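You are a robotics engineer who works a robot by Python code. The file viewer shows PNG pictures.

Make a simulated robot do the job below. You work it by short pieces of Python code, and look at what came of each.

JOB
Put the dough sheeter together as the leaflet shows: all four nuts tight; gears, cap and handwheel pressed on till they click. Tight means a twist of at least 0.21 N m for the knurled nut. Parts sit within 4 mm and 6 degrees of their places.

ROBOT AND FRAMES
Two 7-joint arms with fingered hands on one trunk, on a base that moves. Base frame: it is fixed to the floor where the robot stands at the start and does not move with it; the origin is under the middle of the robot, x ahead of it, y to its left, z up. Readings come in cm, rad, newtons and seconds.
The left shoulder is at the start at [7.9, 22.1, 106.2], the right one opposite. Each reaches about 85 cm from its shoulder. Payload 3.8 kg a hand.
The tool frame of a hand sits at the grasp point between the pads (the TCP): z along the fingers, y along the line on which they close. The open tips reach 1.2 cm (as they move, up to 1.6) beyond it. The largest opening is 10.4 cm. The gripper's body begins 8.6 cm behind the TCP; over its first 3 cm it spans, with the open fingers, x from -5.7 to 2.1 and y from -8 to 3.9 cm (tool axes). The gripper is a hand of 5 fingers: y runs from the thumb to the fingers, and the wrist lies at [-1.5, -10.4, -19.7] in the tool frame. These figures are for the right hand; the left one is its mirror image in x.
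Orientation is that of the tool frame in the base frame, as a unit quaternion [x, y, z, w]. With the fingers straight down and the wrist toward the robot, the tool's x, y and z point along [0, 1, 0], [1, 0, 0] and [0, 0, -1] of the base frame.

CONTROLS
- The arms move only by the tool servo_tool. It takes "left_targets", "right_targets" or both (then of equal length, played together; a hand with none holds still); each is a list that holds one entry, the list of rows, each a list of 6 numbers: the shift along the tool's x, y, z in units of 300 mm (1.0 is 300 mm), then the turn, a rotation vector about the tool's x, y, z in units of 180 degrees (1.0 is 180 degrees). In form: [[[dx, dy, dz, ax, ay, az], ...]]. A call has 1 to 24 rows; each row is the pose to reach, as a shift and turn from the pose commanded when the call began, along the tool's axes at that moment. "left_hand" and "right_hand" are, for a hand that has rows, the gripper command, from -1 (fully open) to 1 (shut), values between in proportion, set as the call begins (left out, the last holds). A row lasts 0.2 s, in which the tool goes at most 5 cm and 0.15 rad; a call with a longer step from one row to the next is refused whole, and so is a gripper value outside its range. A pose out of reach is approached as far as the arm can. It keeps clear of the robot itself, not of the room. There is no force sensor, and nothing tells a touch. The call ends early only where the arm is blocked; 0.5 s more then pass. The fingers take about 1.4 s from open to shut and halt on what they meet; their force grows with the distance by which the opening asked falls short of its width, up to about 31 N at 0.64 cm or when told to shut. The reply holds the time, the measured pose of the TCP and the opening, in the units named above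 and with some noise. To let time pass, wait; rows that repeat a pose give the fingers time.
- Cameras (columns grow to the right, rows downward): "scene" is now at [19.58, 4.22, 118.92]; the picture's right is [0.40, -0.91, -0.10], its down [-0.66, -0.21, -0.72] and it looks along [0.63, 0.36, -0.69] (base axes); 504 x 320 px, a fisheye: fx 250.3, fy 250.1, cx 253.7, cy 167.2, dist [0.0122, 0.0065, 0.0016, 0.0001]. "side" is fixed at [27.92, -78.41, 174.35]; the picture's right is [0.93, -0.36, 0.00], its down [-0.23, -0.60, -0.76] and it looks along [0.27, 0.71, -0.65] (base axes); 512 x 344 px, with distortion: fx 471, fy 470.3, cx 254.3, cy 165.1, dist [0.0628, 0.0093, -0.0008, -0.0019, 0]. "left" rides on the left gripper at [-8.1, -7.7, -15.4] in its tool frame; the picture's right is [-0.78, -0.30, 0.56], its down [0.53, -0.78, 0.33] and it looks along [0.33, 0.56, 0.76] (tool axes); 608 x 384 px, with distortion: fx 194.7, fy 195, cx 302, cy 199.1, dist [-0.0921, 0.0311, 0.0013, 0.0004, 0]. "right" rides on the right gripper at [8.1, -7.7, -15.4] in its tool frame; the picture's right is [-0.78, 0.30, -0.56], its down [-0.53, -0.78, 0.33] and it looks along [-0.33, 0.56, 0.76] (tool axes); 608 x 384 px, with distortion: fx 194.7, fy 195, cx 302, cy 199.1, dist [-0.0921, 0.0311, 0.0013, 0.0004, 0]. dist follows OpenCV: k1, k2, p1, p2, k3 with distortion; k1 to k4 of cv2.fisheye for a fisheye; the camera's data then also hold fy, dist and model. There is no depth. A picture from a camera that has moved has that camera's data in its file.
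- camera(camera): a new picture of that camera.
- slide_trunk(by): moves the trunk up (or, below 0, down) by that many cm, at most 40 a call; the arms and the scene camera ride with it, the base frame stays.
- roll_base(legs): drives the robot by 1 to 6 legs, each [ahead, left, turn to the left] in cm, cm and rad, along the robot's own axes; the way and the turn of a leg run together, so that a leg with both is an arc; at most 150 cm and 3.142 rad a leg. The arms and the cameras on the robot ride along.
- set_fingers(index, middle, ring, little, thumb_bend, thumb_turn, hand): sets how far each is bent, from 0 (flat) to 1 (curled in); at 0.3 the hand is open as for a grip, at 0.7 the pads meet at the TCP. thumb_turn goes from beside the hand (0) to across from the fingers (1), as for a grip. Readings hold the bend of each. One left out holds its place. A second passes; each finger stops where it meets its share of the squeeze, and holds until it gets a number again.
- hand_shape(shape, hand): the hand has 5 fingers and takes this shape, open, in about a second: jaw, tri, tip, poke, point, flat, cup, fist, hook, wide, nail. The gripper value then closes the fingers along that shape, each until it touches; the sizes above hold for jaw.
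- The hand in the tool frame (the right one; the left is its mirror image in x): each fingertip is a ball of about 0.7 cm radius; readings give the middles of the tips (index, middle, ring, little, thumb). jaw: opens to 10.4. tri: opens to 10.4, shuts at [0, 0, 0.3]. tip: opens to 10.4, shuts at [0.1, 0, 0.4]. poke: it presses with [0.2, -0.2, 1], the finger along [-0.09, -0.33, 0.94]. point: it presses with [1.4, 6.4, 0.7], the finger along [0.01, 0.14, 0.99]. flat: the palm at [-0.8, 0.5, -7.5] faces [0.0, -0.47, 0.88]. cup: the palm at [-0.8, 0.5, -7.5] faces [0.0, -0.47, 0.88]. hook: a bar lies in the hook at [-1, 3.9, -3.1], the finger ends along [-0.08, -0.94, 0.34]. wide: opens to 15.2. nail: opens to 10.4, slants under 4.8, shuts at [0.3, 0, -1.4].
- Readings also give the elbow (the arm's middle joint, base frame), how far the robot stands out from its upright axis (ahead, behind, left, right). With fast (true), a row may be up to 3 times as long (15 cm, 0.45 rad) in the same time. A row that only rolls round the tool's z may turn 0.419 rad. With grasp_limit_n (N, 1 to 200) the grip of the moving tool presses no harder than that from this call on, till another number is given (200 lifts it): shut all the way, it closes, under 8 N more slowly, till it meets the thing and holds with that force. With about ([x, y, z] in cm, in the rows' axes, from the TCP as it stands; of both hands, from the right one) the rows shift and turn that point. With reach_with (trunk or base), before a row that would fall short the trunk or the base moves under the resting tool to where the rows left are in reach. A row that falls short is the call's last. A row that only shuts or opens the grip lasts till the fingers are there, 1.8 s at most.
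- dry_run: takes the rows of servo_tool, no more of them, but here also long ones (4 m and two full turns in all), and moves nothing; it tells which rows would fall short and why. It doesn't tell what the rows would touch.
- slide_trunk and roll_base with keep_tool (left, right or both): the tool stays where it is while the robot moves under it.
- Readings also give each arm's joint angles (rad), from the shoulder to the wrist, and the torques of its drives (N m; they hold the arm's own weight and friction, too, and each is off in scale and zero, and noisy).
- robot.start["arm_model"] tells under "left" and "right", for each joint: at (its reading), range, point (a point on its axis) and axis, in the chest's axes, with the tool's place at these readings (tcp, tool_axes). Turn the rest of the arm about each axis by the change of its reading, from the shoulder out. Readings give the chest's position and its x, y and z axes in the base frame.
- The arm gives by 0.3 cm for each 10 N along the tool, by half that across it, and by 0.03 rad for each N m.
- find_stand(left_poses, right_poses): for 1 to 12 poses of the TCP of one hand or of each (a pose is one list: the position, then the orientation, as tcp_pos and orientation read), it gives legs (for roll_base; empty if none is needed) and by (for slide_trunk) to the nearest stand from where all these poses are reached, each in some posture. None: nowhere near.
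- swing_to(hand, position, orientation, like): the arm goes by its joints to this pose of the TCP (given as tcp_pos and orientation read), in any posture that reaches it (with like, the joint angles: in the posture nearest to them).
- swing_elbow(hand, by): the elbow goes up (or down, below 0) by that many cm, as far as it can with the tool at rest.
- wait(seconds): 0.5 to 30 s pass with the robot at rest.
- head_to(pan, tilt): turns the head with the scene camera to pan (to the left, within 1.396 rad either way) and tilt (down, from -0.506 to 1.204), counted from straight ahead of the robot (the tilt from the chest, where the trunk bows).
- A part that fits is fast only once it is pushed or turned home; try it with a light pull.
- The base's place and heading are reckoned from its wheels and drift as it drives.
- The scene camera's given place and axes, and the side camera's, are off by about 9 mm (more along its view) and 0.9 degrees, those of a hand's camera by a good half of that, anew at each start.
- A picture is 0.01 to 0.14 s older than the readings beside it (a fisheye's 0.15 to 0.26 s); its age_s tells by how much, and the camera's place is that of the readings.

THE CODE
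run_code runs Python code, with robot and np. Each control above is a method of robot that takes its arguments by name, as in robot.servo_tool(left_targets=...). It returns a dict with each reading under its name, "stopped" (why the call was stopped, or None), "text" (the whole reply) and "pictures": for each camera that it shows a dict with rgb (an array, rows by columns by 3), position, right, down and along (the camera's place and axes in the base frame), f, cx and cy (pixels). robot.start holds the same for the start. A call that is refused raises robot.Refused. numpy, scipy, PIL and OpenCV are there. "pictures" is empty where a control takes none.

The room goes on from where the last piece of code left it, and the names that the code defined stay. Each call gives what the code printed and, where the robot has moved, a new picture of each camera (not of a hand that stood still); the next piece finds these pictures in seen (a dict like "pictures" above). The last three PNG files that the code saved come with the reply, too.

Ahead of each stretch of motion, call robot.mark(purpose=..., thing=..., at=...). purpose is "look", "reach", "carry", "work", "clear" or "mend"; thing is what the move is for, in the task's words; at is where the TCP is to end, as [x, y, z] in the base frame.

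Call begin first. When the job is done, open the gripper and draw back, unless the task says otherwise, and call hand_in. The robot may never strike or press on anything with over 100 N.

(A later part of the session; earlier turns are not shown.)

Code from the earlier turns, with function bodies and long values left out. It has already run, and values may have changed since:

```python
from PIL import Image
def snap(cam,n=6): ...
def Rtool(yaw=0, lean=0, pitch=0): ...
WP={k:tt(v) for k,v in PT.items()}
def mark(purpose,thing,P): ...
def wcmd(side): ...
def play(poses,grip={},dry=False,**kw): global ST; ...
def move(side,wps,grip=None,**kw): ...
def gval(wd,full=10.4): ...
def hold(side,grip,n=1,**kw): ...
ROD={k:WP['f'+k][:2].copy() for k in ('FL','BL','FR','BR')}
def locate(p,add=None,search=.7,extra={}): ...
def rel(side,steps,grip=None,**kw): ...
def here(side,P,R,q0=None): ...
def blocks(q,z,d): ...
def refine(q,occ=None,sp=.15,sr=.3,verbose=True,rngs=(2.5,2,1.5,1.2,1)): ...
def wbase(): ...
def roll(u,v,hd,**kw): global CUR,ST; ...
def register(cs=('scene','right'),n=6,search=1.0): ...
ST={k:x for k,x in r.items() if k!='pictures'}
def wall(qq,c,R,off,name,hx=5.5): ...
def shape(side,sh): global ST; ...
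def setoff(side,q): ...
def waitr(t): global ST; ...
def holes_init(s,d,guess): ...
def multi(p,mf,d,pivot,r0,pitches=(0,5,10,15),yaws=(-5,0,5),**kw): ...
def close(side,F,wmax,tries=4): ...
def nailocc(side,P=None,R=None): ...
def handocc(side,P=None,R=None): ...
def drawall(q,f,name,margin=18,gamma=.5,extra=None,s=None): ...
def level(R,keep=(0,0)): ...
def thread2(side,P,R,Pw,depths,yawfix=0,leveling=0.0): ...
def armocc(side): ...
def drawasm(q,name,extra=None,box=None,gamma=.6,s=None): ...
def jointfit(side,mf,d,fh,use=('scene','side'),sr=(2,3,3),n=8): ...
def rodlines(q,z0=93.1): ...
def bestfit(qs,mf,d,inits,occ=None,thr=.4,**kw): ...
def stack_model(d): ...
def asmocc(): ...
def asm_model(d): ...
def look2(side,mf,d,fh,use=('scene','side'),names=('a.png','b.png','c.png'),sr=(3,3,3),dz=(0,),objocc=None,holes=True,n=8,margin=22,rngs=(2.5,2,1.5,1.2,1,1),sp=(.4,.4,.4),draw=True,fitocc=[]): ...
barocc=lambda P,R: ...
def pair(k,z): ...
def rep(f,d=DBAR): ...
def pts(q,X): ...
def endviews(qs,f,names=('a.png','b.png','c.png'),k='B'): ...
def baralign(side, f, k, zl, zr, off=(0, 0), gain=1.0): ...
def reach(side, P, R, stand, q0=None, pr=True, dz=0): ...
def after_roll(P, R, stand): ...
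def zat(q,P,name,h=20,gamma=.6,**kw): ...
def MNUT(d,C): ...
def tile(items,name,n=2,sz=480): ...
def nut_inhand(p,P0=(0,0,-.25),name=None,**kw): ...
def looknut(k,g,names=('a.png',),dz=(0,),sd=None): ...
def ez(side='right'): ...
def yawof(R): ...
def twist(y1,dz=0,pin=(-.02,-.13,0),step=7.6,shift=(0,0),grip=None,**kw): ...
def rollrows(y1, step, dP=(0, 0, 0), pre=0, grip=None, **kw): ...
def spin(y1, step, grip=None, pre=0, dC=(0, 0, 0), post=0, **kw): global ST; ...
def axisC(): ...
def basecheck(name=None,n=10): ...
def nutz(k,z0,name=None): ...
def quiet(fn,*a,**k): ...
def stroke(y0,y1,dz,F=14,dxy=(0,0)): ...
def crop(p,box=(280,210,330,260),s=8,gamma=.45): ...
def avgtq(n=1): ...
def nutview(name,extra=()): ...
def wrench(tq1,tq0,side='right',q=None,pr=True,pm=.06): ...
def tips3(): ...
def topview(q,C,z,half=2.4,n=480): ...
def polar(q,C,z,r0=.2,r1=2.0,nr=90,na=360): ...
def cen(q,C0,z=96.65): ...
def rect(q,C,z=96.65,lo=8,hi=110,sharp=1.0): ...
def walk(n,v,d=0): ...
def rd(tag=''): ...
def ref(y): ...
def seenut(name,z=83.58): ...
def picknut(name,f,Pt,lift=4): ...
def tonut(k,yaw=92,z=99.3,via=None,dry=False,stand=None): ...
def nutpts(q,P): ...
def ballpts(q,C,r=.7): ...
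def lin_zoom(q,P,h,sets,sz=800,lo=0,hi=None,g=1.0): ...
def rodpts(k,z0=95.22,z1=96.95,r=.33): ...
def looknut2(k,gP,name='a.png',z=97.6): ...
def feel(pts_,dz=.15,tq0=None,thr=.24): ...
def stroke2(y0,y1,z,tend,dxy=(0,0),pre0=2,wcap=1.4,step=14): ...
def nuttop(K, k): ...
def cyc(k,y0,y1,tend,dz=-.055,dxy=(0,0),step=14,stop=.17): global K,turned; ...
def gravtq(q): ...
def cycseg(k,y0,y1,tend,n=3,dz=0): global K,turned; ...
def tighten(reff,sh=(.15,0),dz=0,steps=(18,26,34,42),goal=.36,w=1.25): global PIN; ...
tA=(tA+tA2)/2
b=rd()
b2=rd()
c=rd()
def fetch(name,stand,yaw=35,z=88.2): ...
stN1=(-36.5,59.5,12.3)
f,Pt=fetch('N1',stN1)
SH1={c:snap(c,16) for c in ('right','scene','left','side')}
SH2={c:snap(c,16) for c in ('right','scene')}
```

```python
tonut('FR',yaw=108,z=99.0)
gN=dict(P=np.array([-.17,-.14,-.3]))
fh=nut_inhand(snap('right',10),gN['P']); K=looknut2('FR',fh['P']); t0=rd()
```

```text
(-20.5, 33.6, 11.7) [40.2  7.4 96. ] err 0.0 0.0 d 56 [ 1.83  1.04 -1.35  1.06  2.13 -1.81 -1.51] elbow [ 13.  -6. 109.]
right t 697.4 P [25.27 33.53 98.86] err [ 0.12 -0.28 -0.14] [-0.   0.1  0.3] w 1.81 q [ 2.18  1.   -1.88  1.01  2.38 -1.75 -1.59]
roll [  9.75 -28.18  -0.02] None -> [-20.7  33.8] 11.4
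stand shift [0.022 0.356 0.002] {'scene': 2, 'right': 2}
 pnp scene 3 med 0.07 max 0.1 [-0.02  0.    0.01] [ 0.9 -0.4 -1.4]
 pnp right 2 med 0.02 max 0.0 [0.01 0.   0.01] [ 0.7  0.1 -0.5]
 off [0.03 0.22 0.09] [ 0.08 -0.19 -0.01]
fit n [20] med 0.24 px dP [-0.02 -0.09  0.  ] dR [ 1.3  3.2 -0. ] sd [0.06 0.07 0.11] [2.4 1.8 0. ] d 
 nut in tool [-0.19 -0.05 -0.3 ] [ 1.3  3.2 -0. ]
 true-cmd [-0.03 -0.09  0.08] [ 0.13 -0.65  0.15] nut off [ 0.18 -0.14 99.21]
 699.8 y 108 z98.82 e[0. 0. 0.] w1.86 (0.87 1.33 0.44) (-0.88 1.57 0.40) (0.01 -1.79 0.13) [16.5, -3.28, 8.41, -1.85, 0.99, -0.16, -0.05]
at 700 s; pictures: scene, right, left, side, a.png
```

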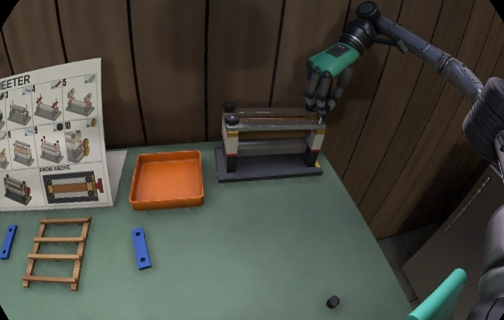

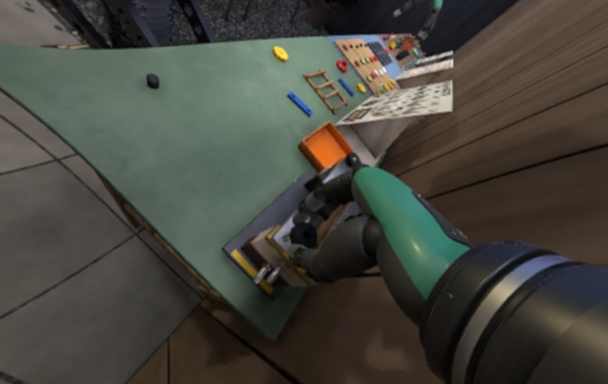

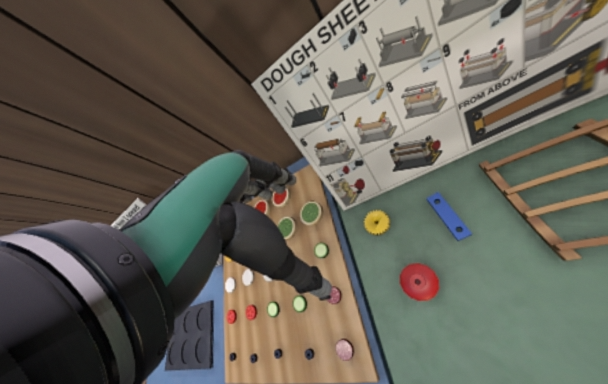

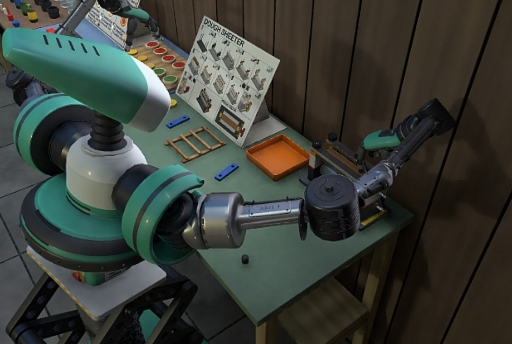

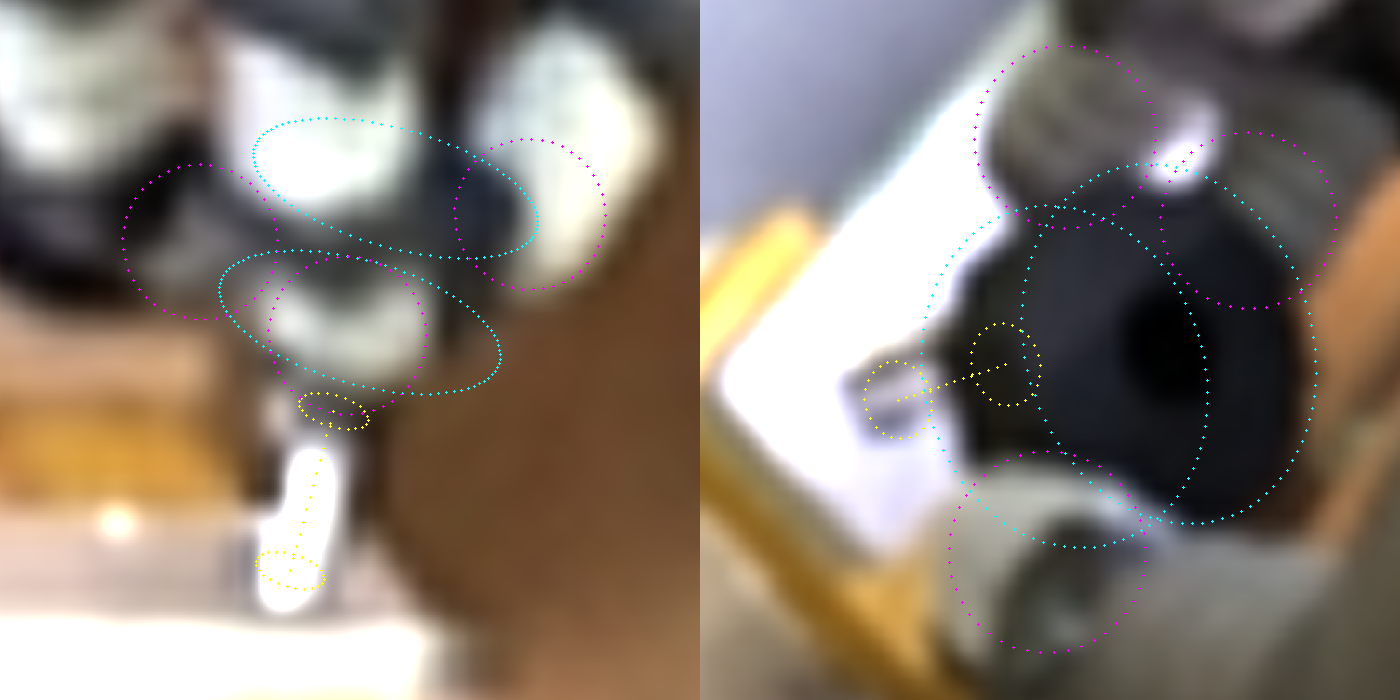

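```python
gN=dict(P=np.array([-.19,-.09,-.3]))
rel('right',[(-.1,.1,-.25),(-.12,.12,-.55)]); fh=nut_inhand(snap('right',10),gN['P']); K=looknut2('FR',gN['P']); t0=rd()
```

```text
right t 700.5 P [40.14  7.45 98.33] err [0.03 0.01 0.06] [-0.1 -0.   0. ] w 1.86 q [ 2.17  1.01 -1.87  1.03  2.38 -1.74 -1.59]
fit n [25] med 0.18 px dP [-0.02 -0.04 -0.02] dR [0.6 3.  0. ] sd [0.06 0.07 0.11] [2.2 1.6 0. ] d 
 nut in tool [-0.21 -0.05 -0.28] [0.6 3.  0. ]
 true-cmd [-0.02 -0.03  0.08] [ 0.16 -0.59  0.28] nut off [ 0.08  0.01 98.65]
 700.5 y 108 z98.27 e[-0.03 -0.   -0.06] w1.86 (0.87 1.33 0.44) (-0.88 1.57 0.40) (0.01 -1.79 0.13) [15.98, -3.03, 8.5, -1.64, 0.89, -0.01, -0.04]
at 701 s; pictures: scene, right, side, a.png
```

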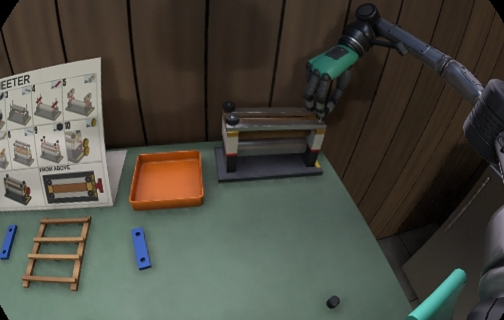

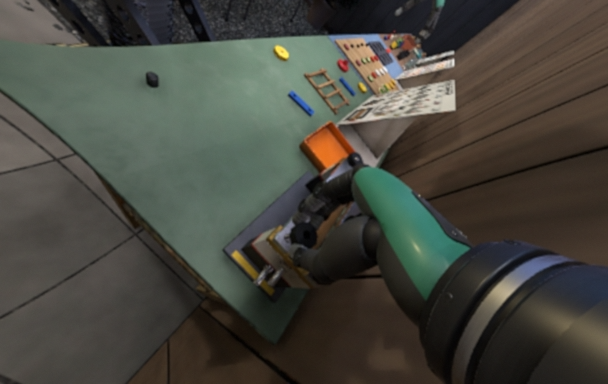

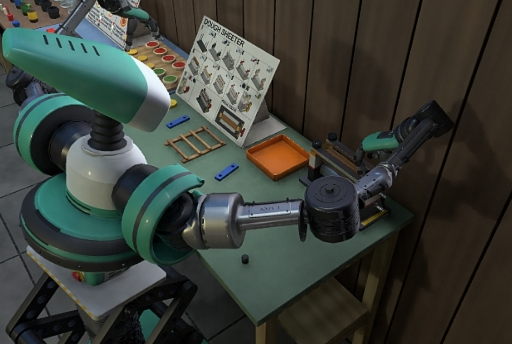

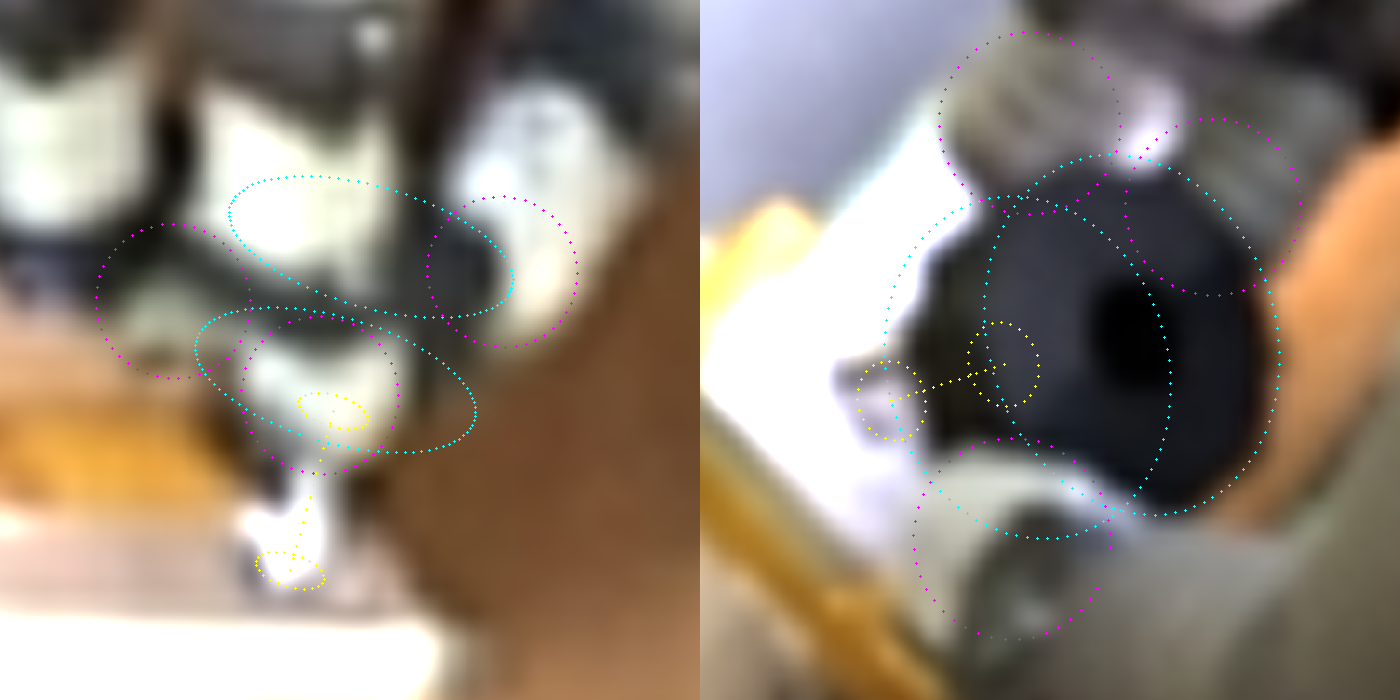

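```python
rel('right',[(-.03,-.07,-.25),(-.03,-.07,-.5),(-.03,-.07,-.72)]); t1=rd(); x=wrench(t1,t0)
if x[2]<3 and ez()[2]<.25:
    P0,R0=wcmd('right'); quiet(play,{'right':[(np.r_[P0[:2],z],R0) for z in (97.2,96.95,96.78)]}); t2=rd(); wrench(t2,t0)
K=looknut2('FR',gN['P']); print(wcmd('right')[0].round(2))
```

```text
right t 701.4 P [40.11  7.58 98.11] err [0.04 0.21 0.56] [ 0.  -0.1 -0. ] w 1.84 q [ 2.17  1.01 -1.87  1.03  2.38 -1.73 -1.59]
 701.4 y 108 z97.55 e[-0.1   0.19 -0.56] w1.84 (0.87 1.33 0.44) (-0.95 1.57 0.29) (0.00 -1.91 0.16) [12.89, -3.04, 6.65, -0.72, 0.45, 0.06, -0.03]
  tool F [0.3 1.5 6.6] twist cw 0.05 +- 0.06 res [ 0.1  0.1  0.2  0.4 -0.2  0.   0. ]
 true-cmd [-0.1  -0.    0.51] [ 0.21 -0.68  0.11] nut off [-0.03 -0.03 98.37]
[40.07  7.37 97.55]
at 701 s; pictures: scene, side, a.png
```

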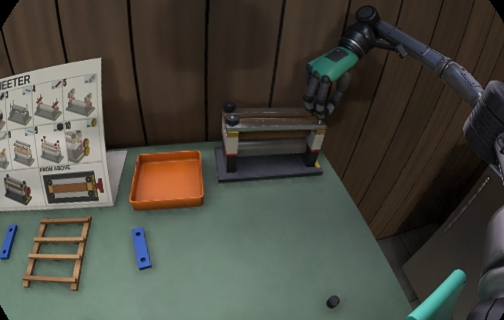

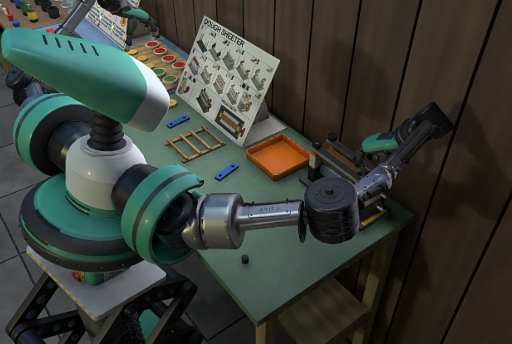

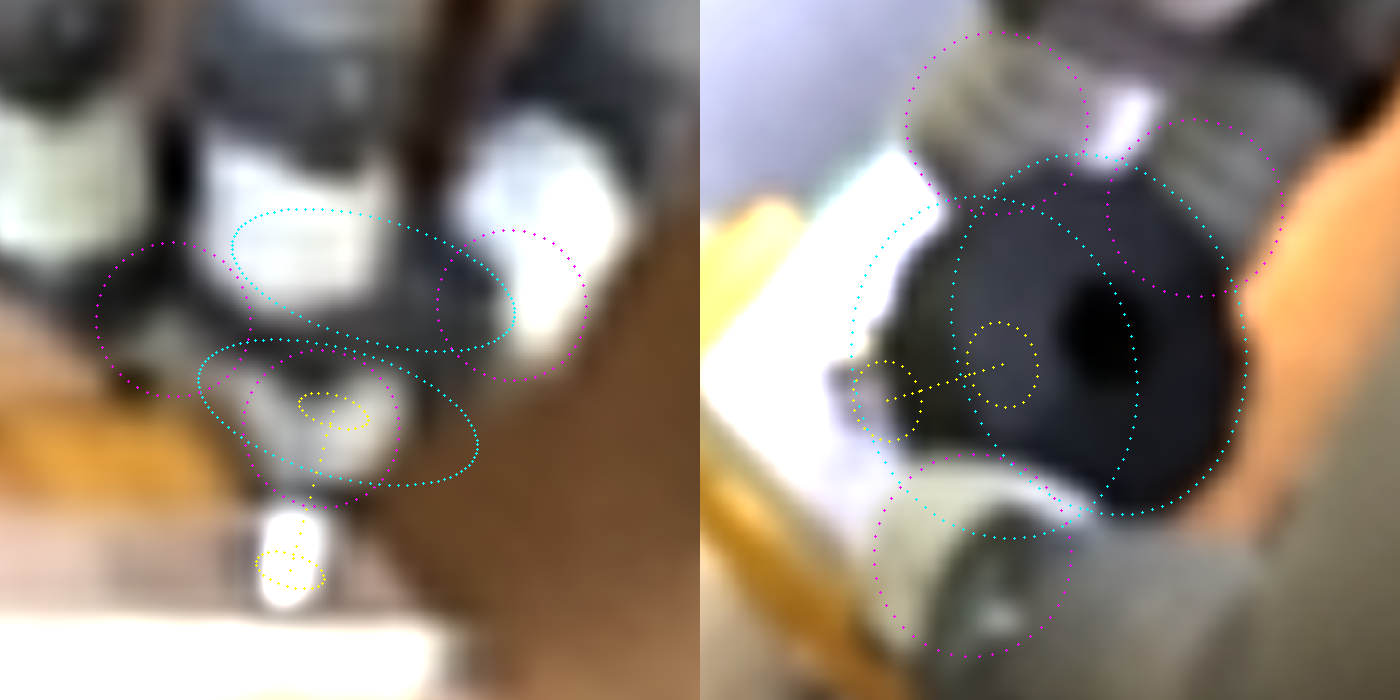

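```python
print(feel([(-.02,-.18),(-.18,-.08)],dz=.1,tq0=t0))
K=looknut2('FR',gN['P'])
```

```text
(-0.02, -0.18) 701.9 y 108 z97.65 e[-0.15  0.32 -0.47] w1.84 (0.87 1.33 0.44) (-0.95 1.57 0.29) (-0.02 -1.88 0.25) [13.99, -2.19, 6.66, -1.42, 0.21, -0.24, -0.08]
  tool F [ 1.2 -1.   4.5] twist cw -0.04 +- 0.06 res [ 0.4  0.  -0.3  0.3 -0.1  0.1  0. ]
(-0.18, -0.08) 702.4 y 108 z97.65 e[-0.24  0.2  -0.48] w1.84 (0.87 1.33 0.44) (-0.95 1.57 0.29) (-0.02 -1.88 0.25) [14.12, -2.54, 6.79, -1.0, 0.33, -0.35, 0.04]
  tool F [2.  0.1 4.4] twist cw 0.06 +- 0.06 res [ 0.6 -0.3 -0.1  0.8 -0.6  0.   0.1]
False
 true-cmd [0.31 0.07 0.51] [ 0.1  -0.25  0.62] nut off [ 0.2  -0.03 98.46]
at 702 s; pictures: scene, side, a.png
```

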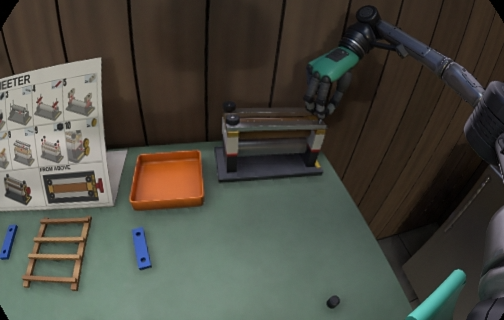

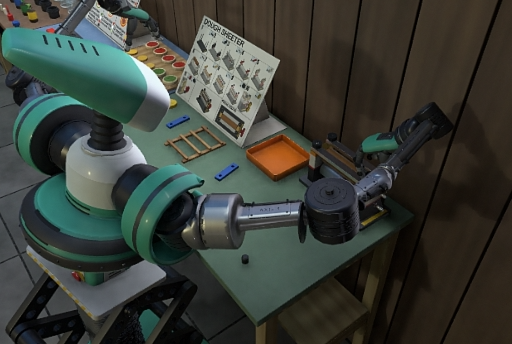

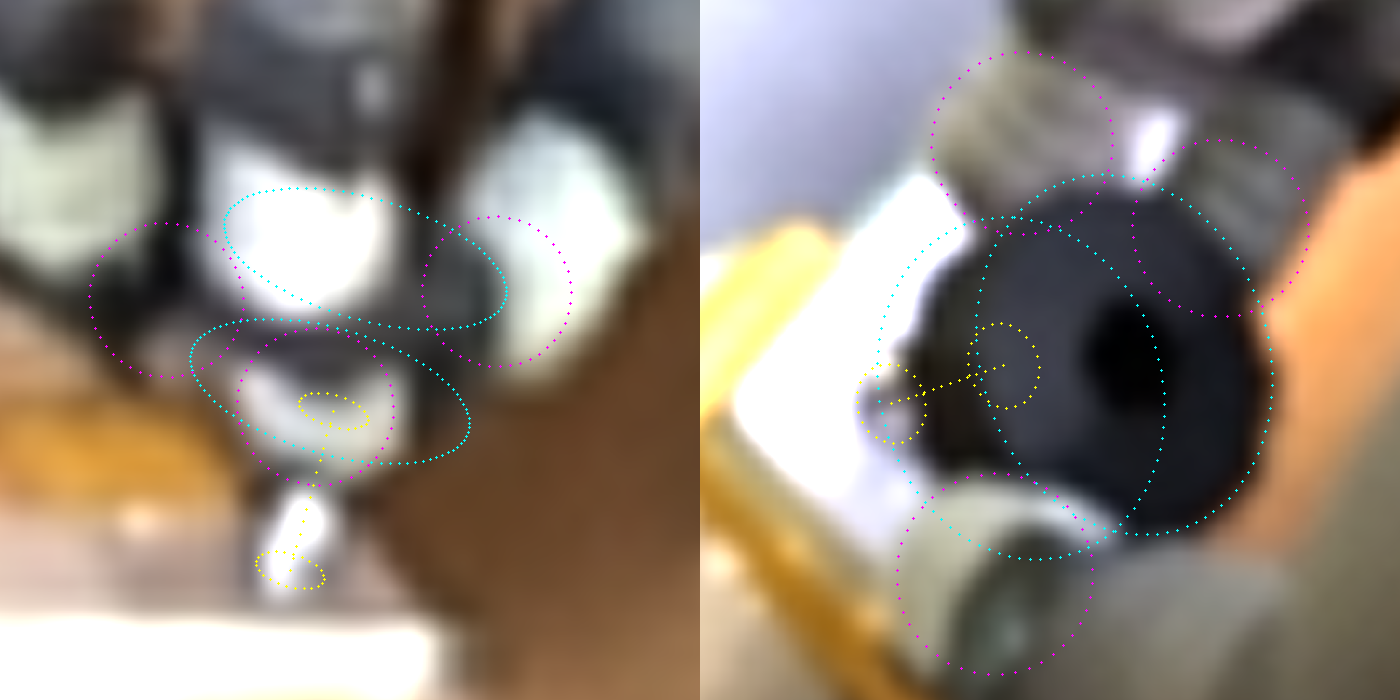

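```python
print(feel([(-.13,-.09)],dz=.0,tq0=t0))
K=looknut2('FR',gN['P'])
```

```text
(-0.13, -0.09) 702.9 y 108 z97.65 e[-0.17  0.27 -0.39] w1.84 (0.87 1.33 0.44) (-0.95 1.57 0.29) (-0.02 -1.88 0.25) [13.87, -2.34, 6.77, -1.41, 0.42, -0.32, -0.04]
  tool F [ 1.6 -0.3  4.3] twist cw -0.02 +- 0.06 res [ 0.1  0.1 -0.2 -0.1  0.2  0.  -0. ]
False
 true-cmd [0.3  0.08 0.53] [ 0.03 -0.26  0.68] nut off [ 0.07 -0.12 98.48]
at 703 s; pictures: scene, side, a.png
```

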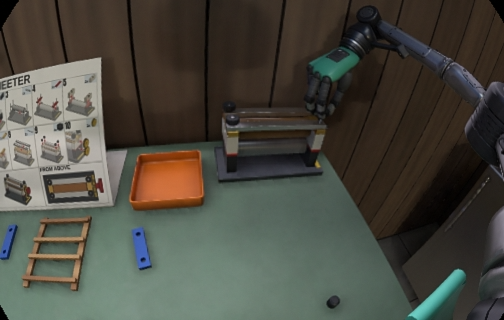

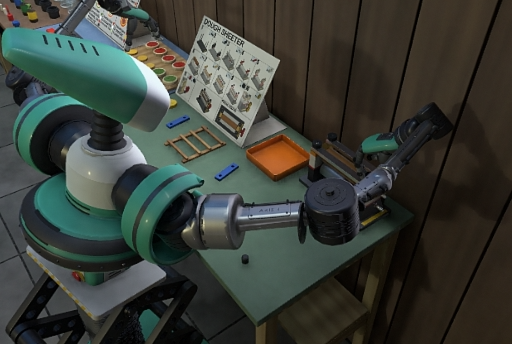

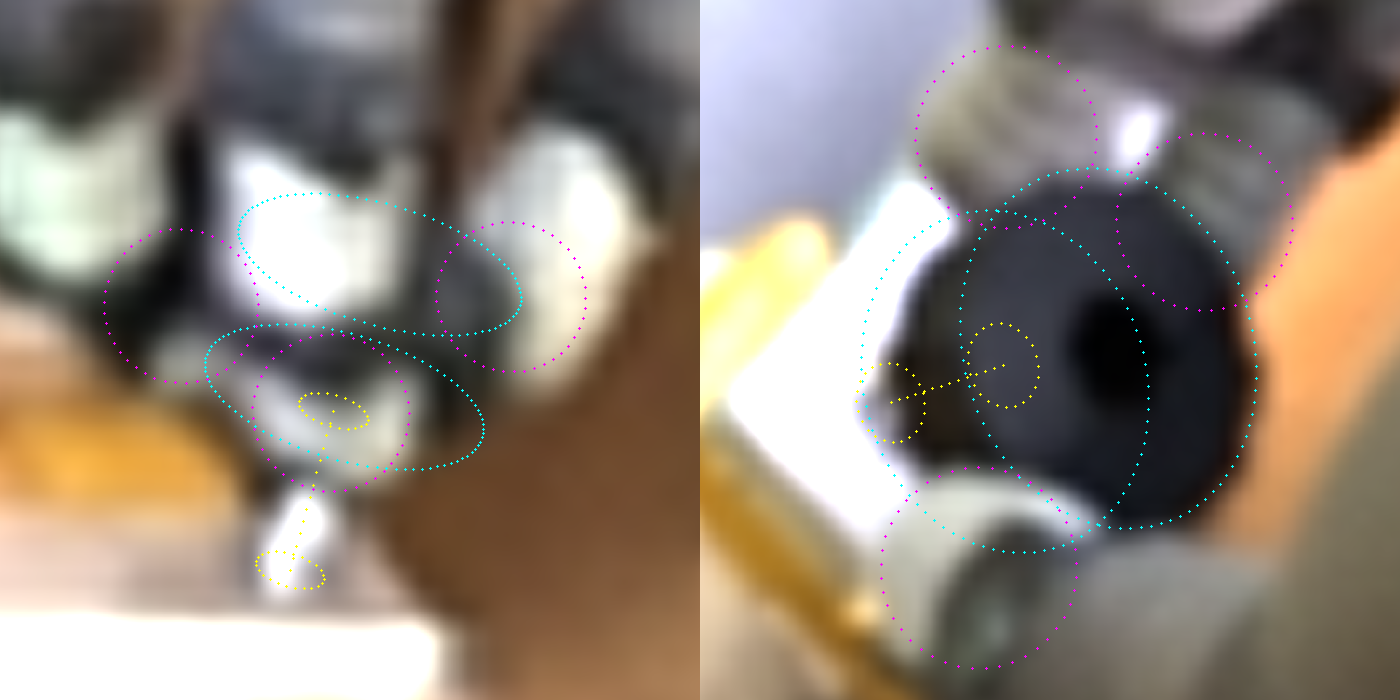

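```python
print(feel([(.02,.22),(.02,.36)],dz=.0,tq0=t0))
K=looknut2('FR',gN['P'])
```

```text
(0.02, 0.22) 703.4 y 108 z97.65 e[-0.15  0.05 -0.44] w1.84 (0.87 1.33 0.44) (-0.91 1.56 0.26) (0.15 -1.88 0.25) [13.7, -4.08, 7.27, -0.98, 0.68, 0.04, -0.03]
  tool F [0.  1.9 4.8] twist cw 0.03 +- 0.06 res [-0.  -1.1  0.2 -0.3 -0.4 -0.2  0.1]
(0.02, 0.36) 704.1 y 108 z97.65 e[-0.14  0.17 -0.17] w1.83 (0.87 1.33 0.44) (-0.92 1.55 0.35) (0.15 -1.88 0.25) [16.11, -2.92, 8.41, -1.56, 0.88, -0.01, -0.02]
  tool F [ 0.1  0.  -0. ] twist cw 0.02 +- 0.06 res [ 0.2  0.1 -0.2  0.2 -0.   0.1  0. ]
True
 true-cmd [ 0.05  0.39 -0.13] [ 0.11 -0.45  0.27] nut off [-0.17  0.56 97.82]
at 704 s; pictures: scene, side, a.png
```

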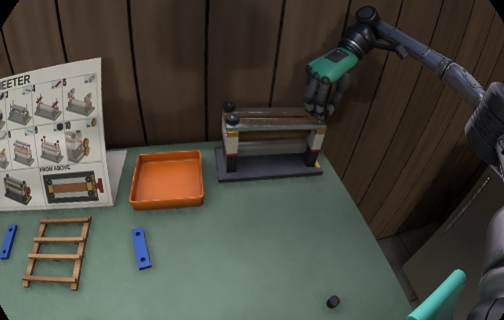

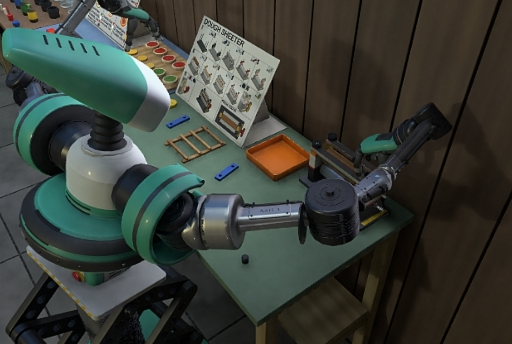

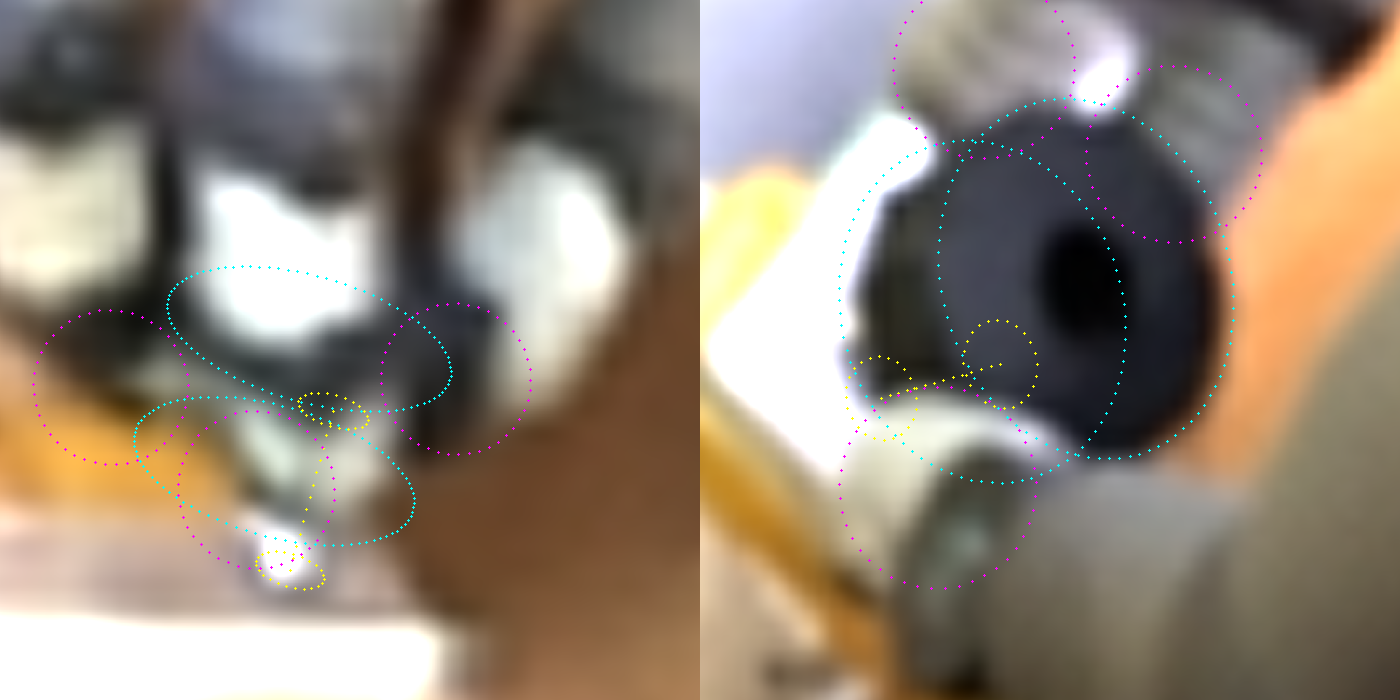

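```python
P0,R0=wcmd('right'); quiet(play,{'right':[(np.r_[P0[:2],z],R0) for z in (97.3,97.0,96.78)]}); t2=rd(); wrench(t2,t0); print(P0.round(2))
```

```text
704.9 y 108 z96.78 e[-0.16  0.17 -0.24] w1.82 (0.88 1.44 0.38) (-0.92 1.55 0.35) (0.15 -1.88 0.25) [15.33, -2.55, 8.29, -1.66, 0.5, 0.23, -0.15]
  tool F [-1.1 -1.1  1.6] twist cw -0.05 +- 0.06 res [-0.1  0.4  0.5  0.6 -0.2  0.1  0. ]
[39.78  7.56 97.65]
at 705 s; pictures: scene, right, side
```

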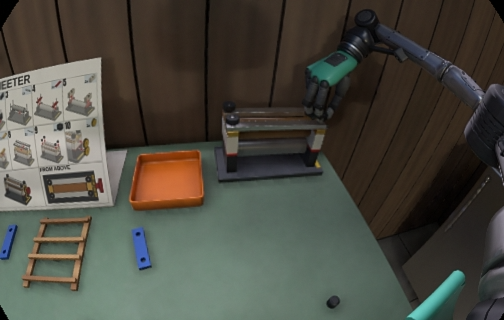

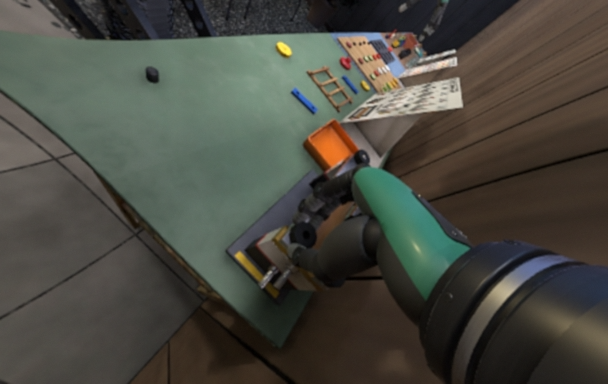

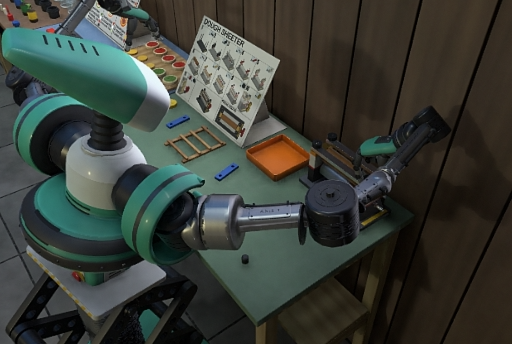

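```python
mark('work','front-right knurled nut',np.r_[ROD['FR'],96.5])
PIN=np.array([-.2,.05,0]); Y0,Y1=108,-62
d=np.r_[40.05,7.62,0]-axisC(); d[2]=-.13; print(d.round(2))
quiet(spin,Y1,12,pre=1,dC=d); a=rd(); turned=Y0-Y1
quiet(hold,'right',gval(3.8)); tend=rd(); wrench(a,tend)
fa=nut_inhand(snap('right',8),(-.1,0,-.6)); Cend=wcmd('right')[0]+wcmd('right')[1]@fa['P']
PIN=np.array([-.02,.05,0]); d=np.r_[40.05,7.62,0]-axisC(); d[2]=.33
quiet(spin,Y0,19,pre=1,dC=d); rd()
fb=nut_inhand(snap('right',8),(0,0,-.25),'b.png'); Cst=wcmd('right')[0]+wcmd('right')[1]@fb['P']; print(Cend.round(2),Cst.round(2),axisC().round(2))
K=looknut2('FR',fb['P'],z=96.8)
```

```text
[ 0.09 -0.05 -0.13]
 708.7 y -62 z96.65 e[-0.06 -0.14 -0.21] w1.69 (0.96 1.32 0.36) (-0.92 1.71 0.42) (-0.02 -1.79 0.27) [12.97, -5.09, 8.61, -2.34, -0.31, 0.59, 0.07]
 710.3 y -62 z96.65 e[ 0.01 -0.17 -0.11] w3.73 (0.89 2.58 0.38) (-0.87 2.58 0.37) (-0.04 -2.65 0.29) [14.88, -4.08, 9.19, -2.57, -0.58, -0.3, -0.05]
  tool F [ 3.9 -0.6  4.3] twist cw 0.04 +- 0.06 res [-0.5 -0.6  0.2 -0.3 -0.  -0.2 -0. ]
fit n [24] med 0.08 px dP [-0.17  0.05  0.01] dR [ 0.7  2.  -0. ] sd [0.06 0.07 0.1 ] [2.  1.7 0. ] d 
 nut in tool [-0.27 -0.05 -0.61] [ 0.7  2.  -0. ]
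 713.1 y 108 z96.98 e[-0.2   0.16 -0.06] w3.73 (0.89 2.58 0.38) (-0.87 2.58 0.37) (-0.04 -2.65 0.29) [16.38, -2.67, 8.4, -1.7, 0.8, 0.01, 0.0]
fit n [57] med 0.21 px dP [0.21 0.09 0.  ] dR [ 0.9  0.5 -0. ] sd [0.05 0.05 0.09] [1.4 1.3 0. ] d 
 nut in tool [ 0.21 -0.09 -0.25] [ 0.9  0.5 -0. ]
[39.94  7.68 97.26] [39.87  7.41 97.23] [40.05  7.62 96.98]
 true-cmd [ 0.   -0.    0.14] [ 0.06 -0.28  0.15] nut off [-0.34  0.04 97.37]
at 713 s; pictures: scene, right, side, b.png, a.png
```

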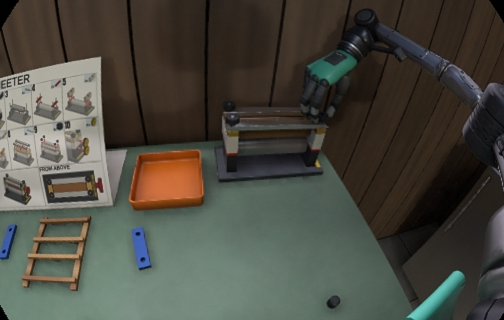

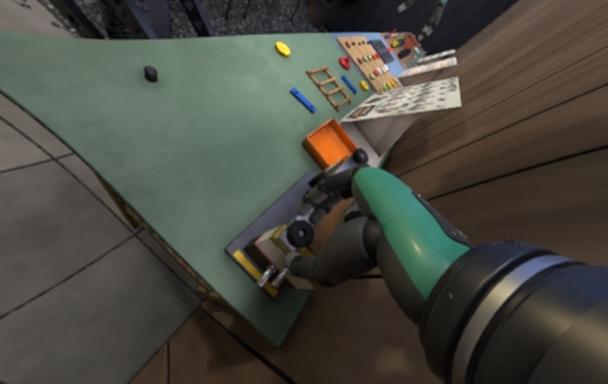

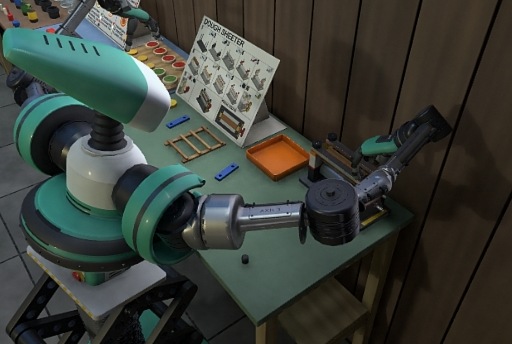

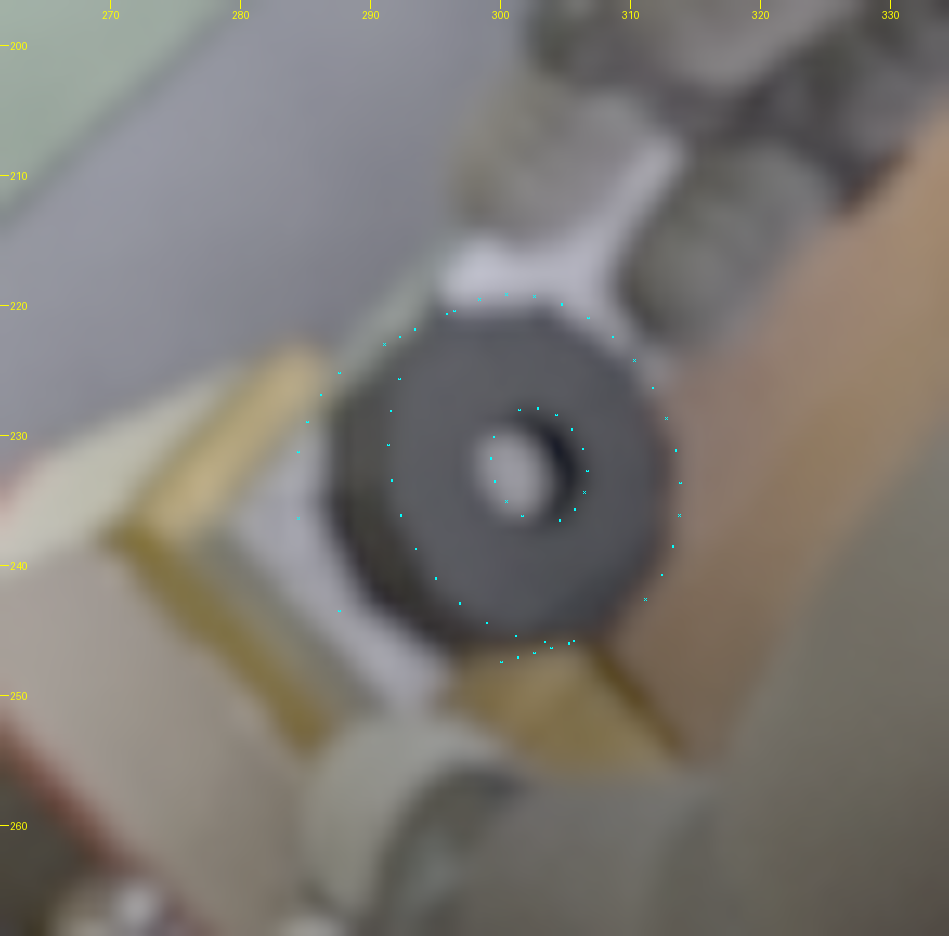

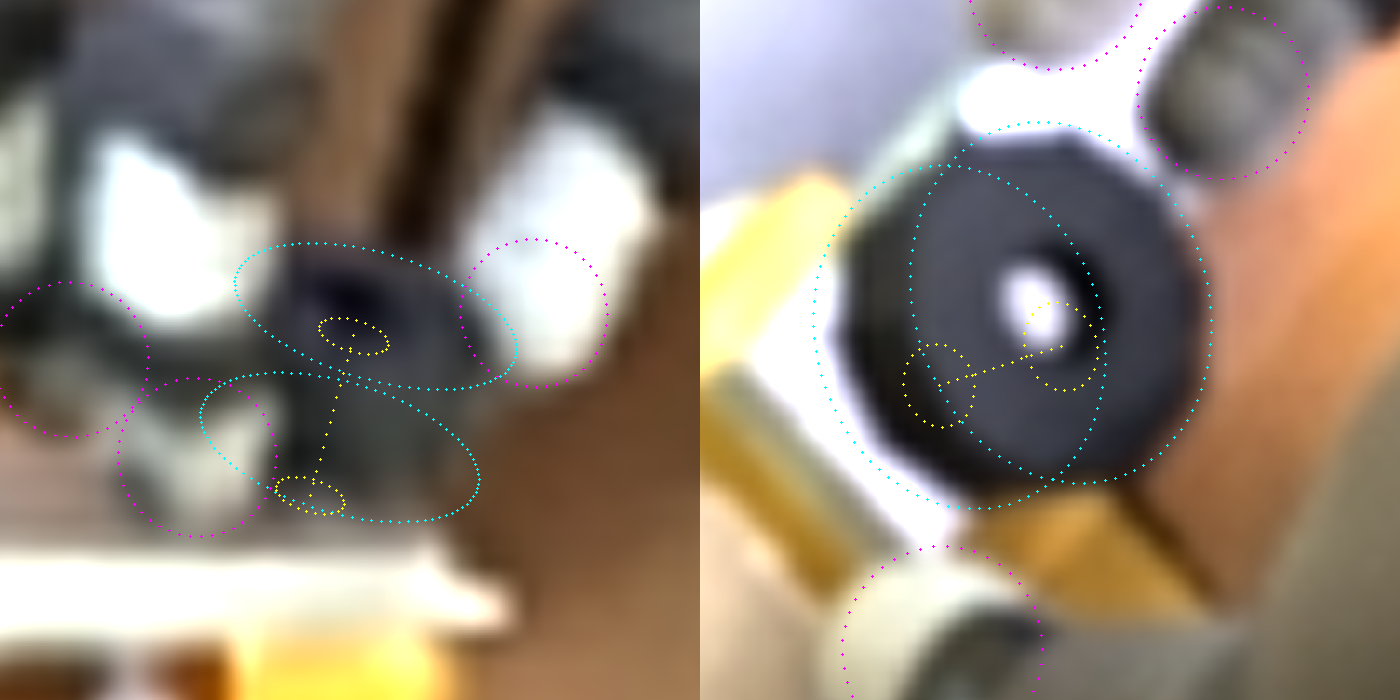

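```python
PIN=np.array([-.07,.075,0]); dC0=np.r_[39.90,7.55,0]-axisC(); dC0[2]=0; print(dC0.round(2))
def cyc2(k,y0,y1,tend,dz=-.063,dxy=(0,0),dC=(0,0,0),step=14,stop=.17):
    global turned,pS
    quiet(spin,y1,step,grip=gval(1.4),pre=3,dC=dC,grasp_limit_n=14); a=rd(); x=wrench(a,tend); tx=ST['right_fingertips'][4][0]; turned+=y0-y1
    if x[5]>stop or tx<-.33: print('RESISTS at',turned); return True
    quiet(spin,y0,19,grip=gval(3.8),pre=2,dC=[*dxy,dz])
    pS=snap('right',8); fb=quiet(nut_inhand,pS,(0,0,-.25),'a.png'); print('   turned',turned,'in tool',fb['P'].round(2)); return False
for i in range(3):
    if cyc2('FR',Y0,Y1,tend,dC=dC0 if i==0 else (0,0,0)): break
```

```text
[-0.19 -0.11  0.  ]
 716.9 y -62 z96.98 e[ 0.18 -0.16 -0.11] w2.10 (0.90 1.73 0.43) (-1.02 1.71 0.31) (0.00 -1.67 0.34) [15.24, -3.82, 9.57, -3.45, -1.22, -0.63, -0.04]
  tool F [-0.4  2.5 -1.7] twist cw -0.02 +- 0.06 res [-0.7 -0.6  0.4 -0.1 -0.2 -0.3 -0. ]
   turned 340 in tool [-0.19  0.01 -0.2 ]
 725.7 y -62 z96.92 e[ 0.02 -0.21  0.02] w2.06 (0.82 1.61 0.43) (-1.01 1.60 0.26) (0.01 -1.77 0.22) [14.7, -4.25, 8.99, -2.88, -0.68, -0.88, -0.14]
  tool F [-2.2  0.8 -0.8] twist cw -0.03 +- 0.06 res [-0.6 -1.3  0.  -0.3 -0.2 -0.3 -0. ]
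   turned 510 in tool [-0.13  0.   -0.23]
 734.2 y -62 z96.85 e[ 0.14 -0.13 -0.1 ] w2.00 (0.85 1.61 0.47) (-0.94 1.75 0.46) (-0.03 -1.81 0.28) [13.78, -4.6, 8.71, -2.11, -0.16, -0.46, -0.14]
  tool F [-1.1 -1.2  1.4] twist cw -0.02 +- 0.06 res [-0.5 -0.9  0.1 -0.2 -0.1 -0.3 -0. ]
   turned 680 in tool [-0.05 -0.04 -0.22]
at 738 s; pictures: scene, side, a.png
```

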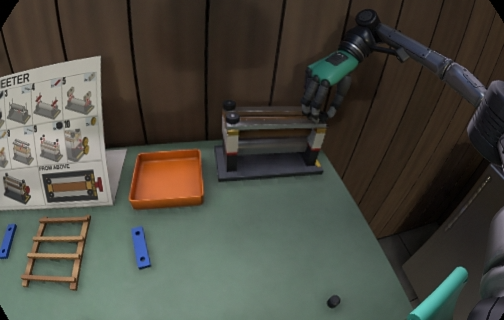

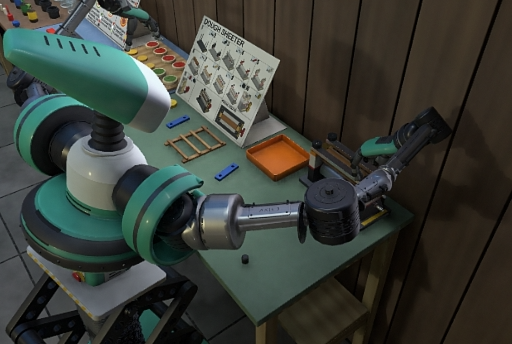

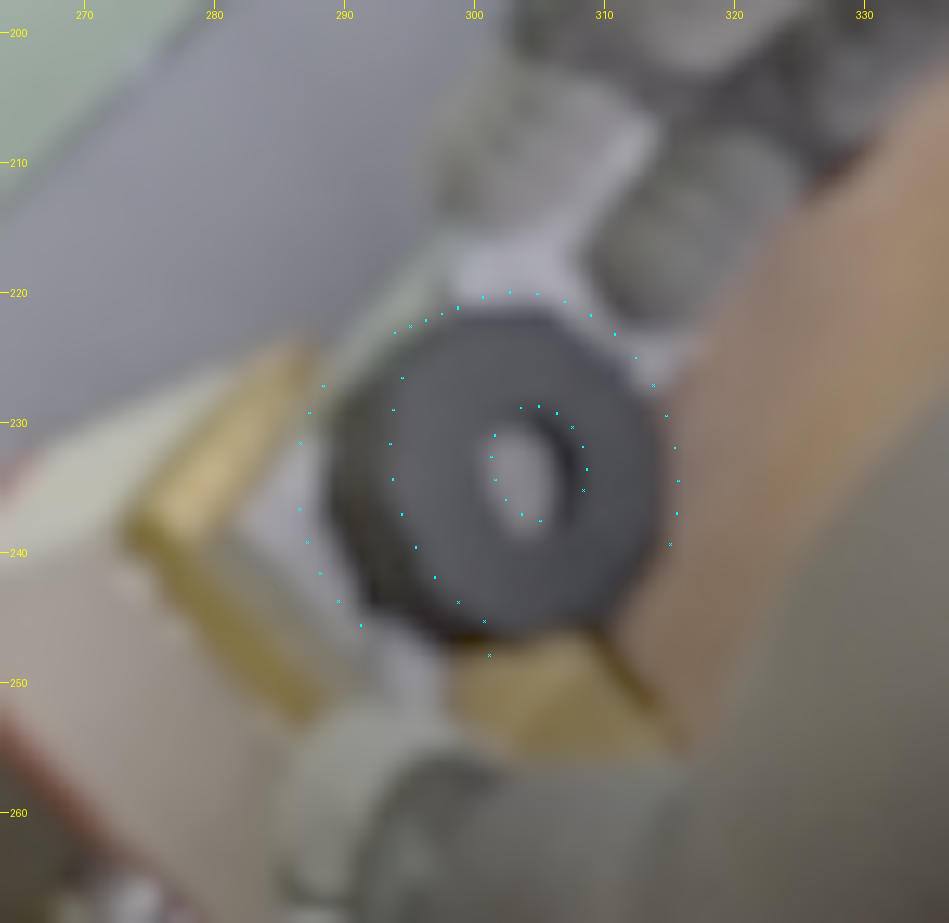

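```python
Kprev=K; K=looknut2('FR',np.array([-.05,-.04,-.22]),z=96.8)
ims=[]
for K_ in (Kprev,K):
    ims.append(np.vstack([lin_zoom(K_['qs'][1],np.r_[ROD['FR'],96.4],11,[],sz=500,g=.7),lin_zoom(K_['qs'][0],np.r_[ROD['FR'],96.4],24,[],sz=500,g=.8)]))
Image.fromarray(np.hstack(ims)).save('a.png')
```

```text
true-cmd [0.22 0.51 0.39] [ 0.26 -0.01  0.48] nut off [-0.07  0.57 97.4 ]
at 738 s; pictures: a.png
```

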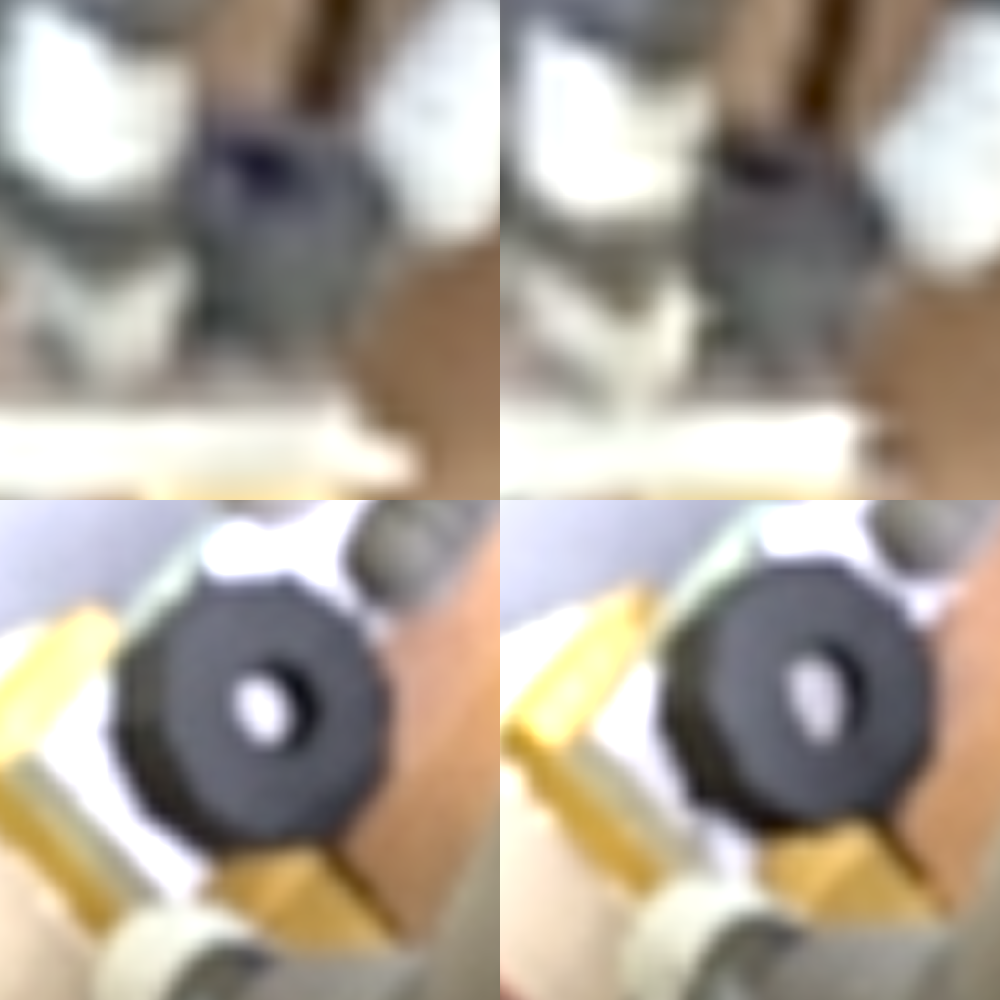

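```python
for i in range(5):
    z=wcmd('right')[0][2]
    hit=cyc2('FR',Y0,Y1,tend,dz=max(-.066,96.45-z))
    if hit: break
tstart=np.array(ST['right_joint torques'])
```

```text
742.7 y -62 z96.79 e[ 0.11 -0.22 -0.07] w2.20 (0.91 1.66 0.27) (-0.88 1.81 0.29) (0.08 -1.62 0.18) [13.86, -3.33, 8.68, -2.58, -0.54, -0.57, -0.13]
  tool F [-1.2  0.9  1.3] twist cw -0.05 +- 0.06 res [-0.5  0.3  0.6  0.1 -0.1 -0.   0. ]
   turned 850 in tool [-0.03  0.07 -0.21]
 750.8 y -62 z96.72 e[ 0.04 -0.2  -0.17] w2.16 (0.83 1.73 0.34) (-0.96 1.57 0.26) (-0.04 -1.65 0.12) [15.31, -5.37, 10.25, -3.47, -0.99, 0.06, 0.12]
  tool F [ 2.6  0.5 -1.4] twist cw 0.09 +- 0.06 res [-0.9 -1.4  0.4 -1.   0.1 -0.3 -0.1]
   turned 1020 in tool [-0.12 -0.04 -0.21]
 759.1 y -62 z96.66 e[ 0.   -0.12 -0.17] w2.12 (0.92 1.81 0.38) (-1.11 1.57 0.25) (-0.04 -1.86 0.23) [14.16, -4.55, 9.41, -2.67, -0.58, -0.19, -0.01]
  tool F [ 0.7 -0.1  0.6] twist cw 0.03 +- 0.06 res [-0.9 -0.6  0.6 -0.3 -0.1 -0.3 -0. ]
   turned 1190 in tool [-0.15  0.01 -0.28]
 767.5 y -62 z96.59 e[ 0.24 -0.12 -0.1 ] w1.92 (0.80 1.47 0.38) (-0.90 1.76 0.43) (-0.12 -1.80 0.22) [14.68, -4.27, 9.31, -2.24, -0.11, -1.25, -0.22]
  tool F [-4.7 -1.6 -1.7] twist cw 0.01 +- 0.06 res [-0.8 -0.9  0.4 -0.5 -0.  -0.3 -0. ]
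   turned 1360 in tool [-0.12 -0.12 -0.28]
 775.7 y -62 z96.53 e[ 0.05 -0.12 -0.1 ] w2.14 (0.91 1.60 0.31) (-0.89 1.74 0.40) (-0.28 -1.65 0.18) [14.33, -4.15, 8.63, -3.06, -0.49, -1.25, -0.07]
  tool F [-3.6  0.6 -0.6] twist cw 0.13 +- 0.06 res [-0.8 -1.7  0.1 -0.7 -0.  -0.4 -0. ]
   turned 1530 in tool [-0.09 -0.05 -0.2 ]
at 779 s; pictures: scene, right, side, a.png
```

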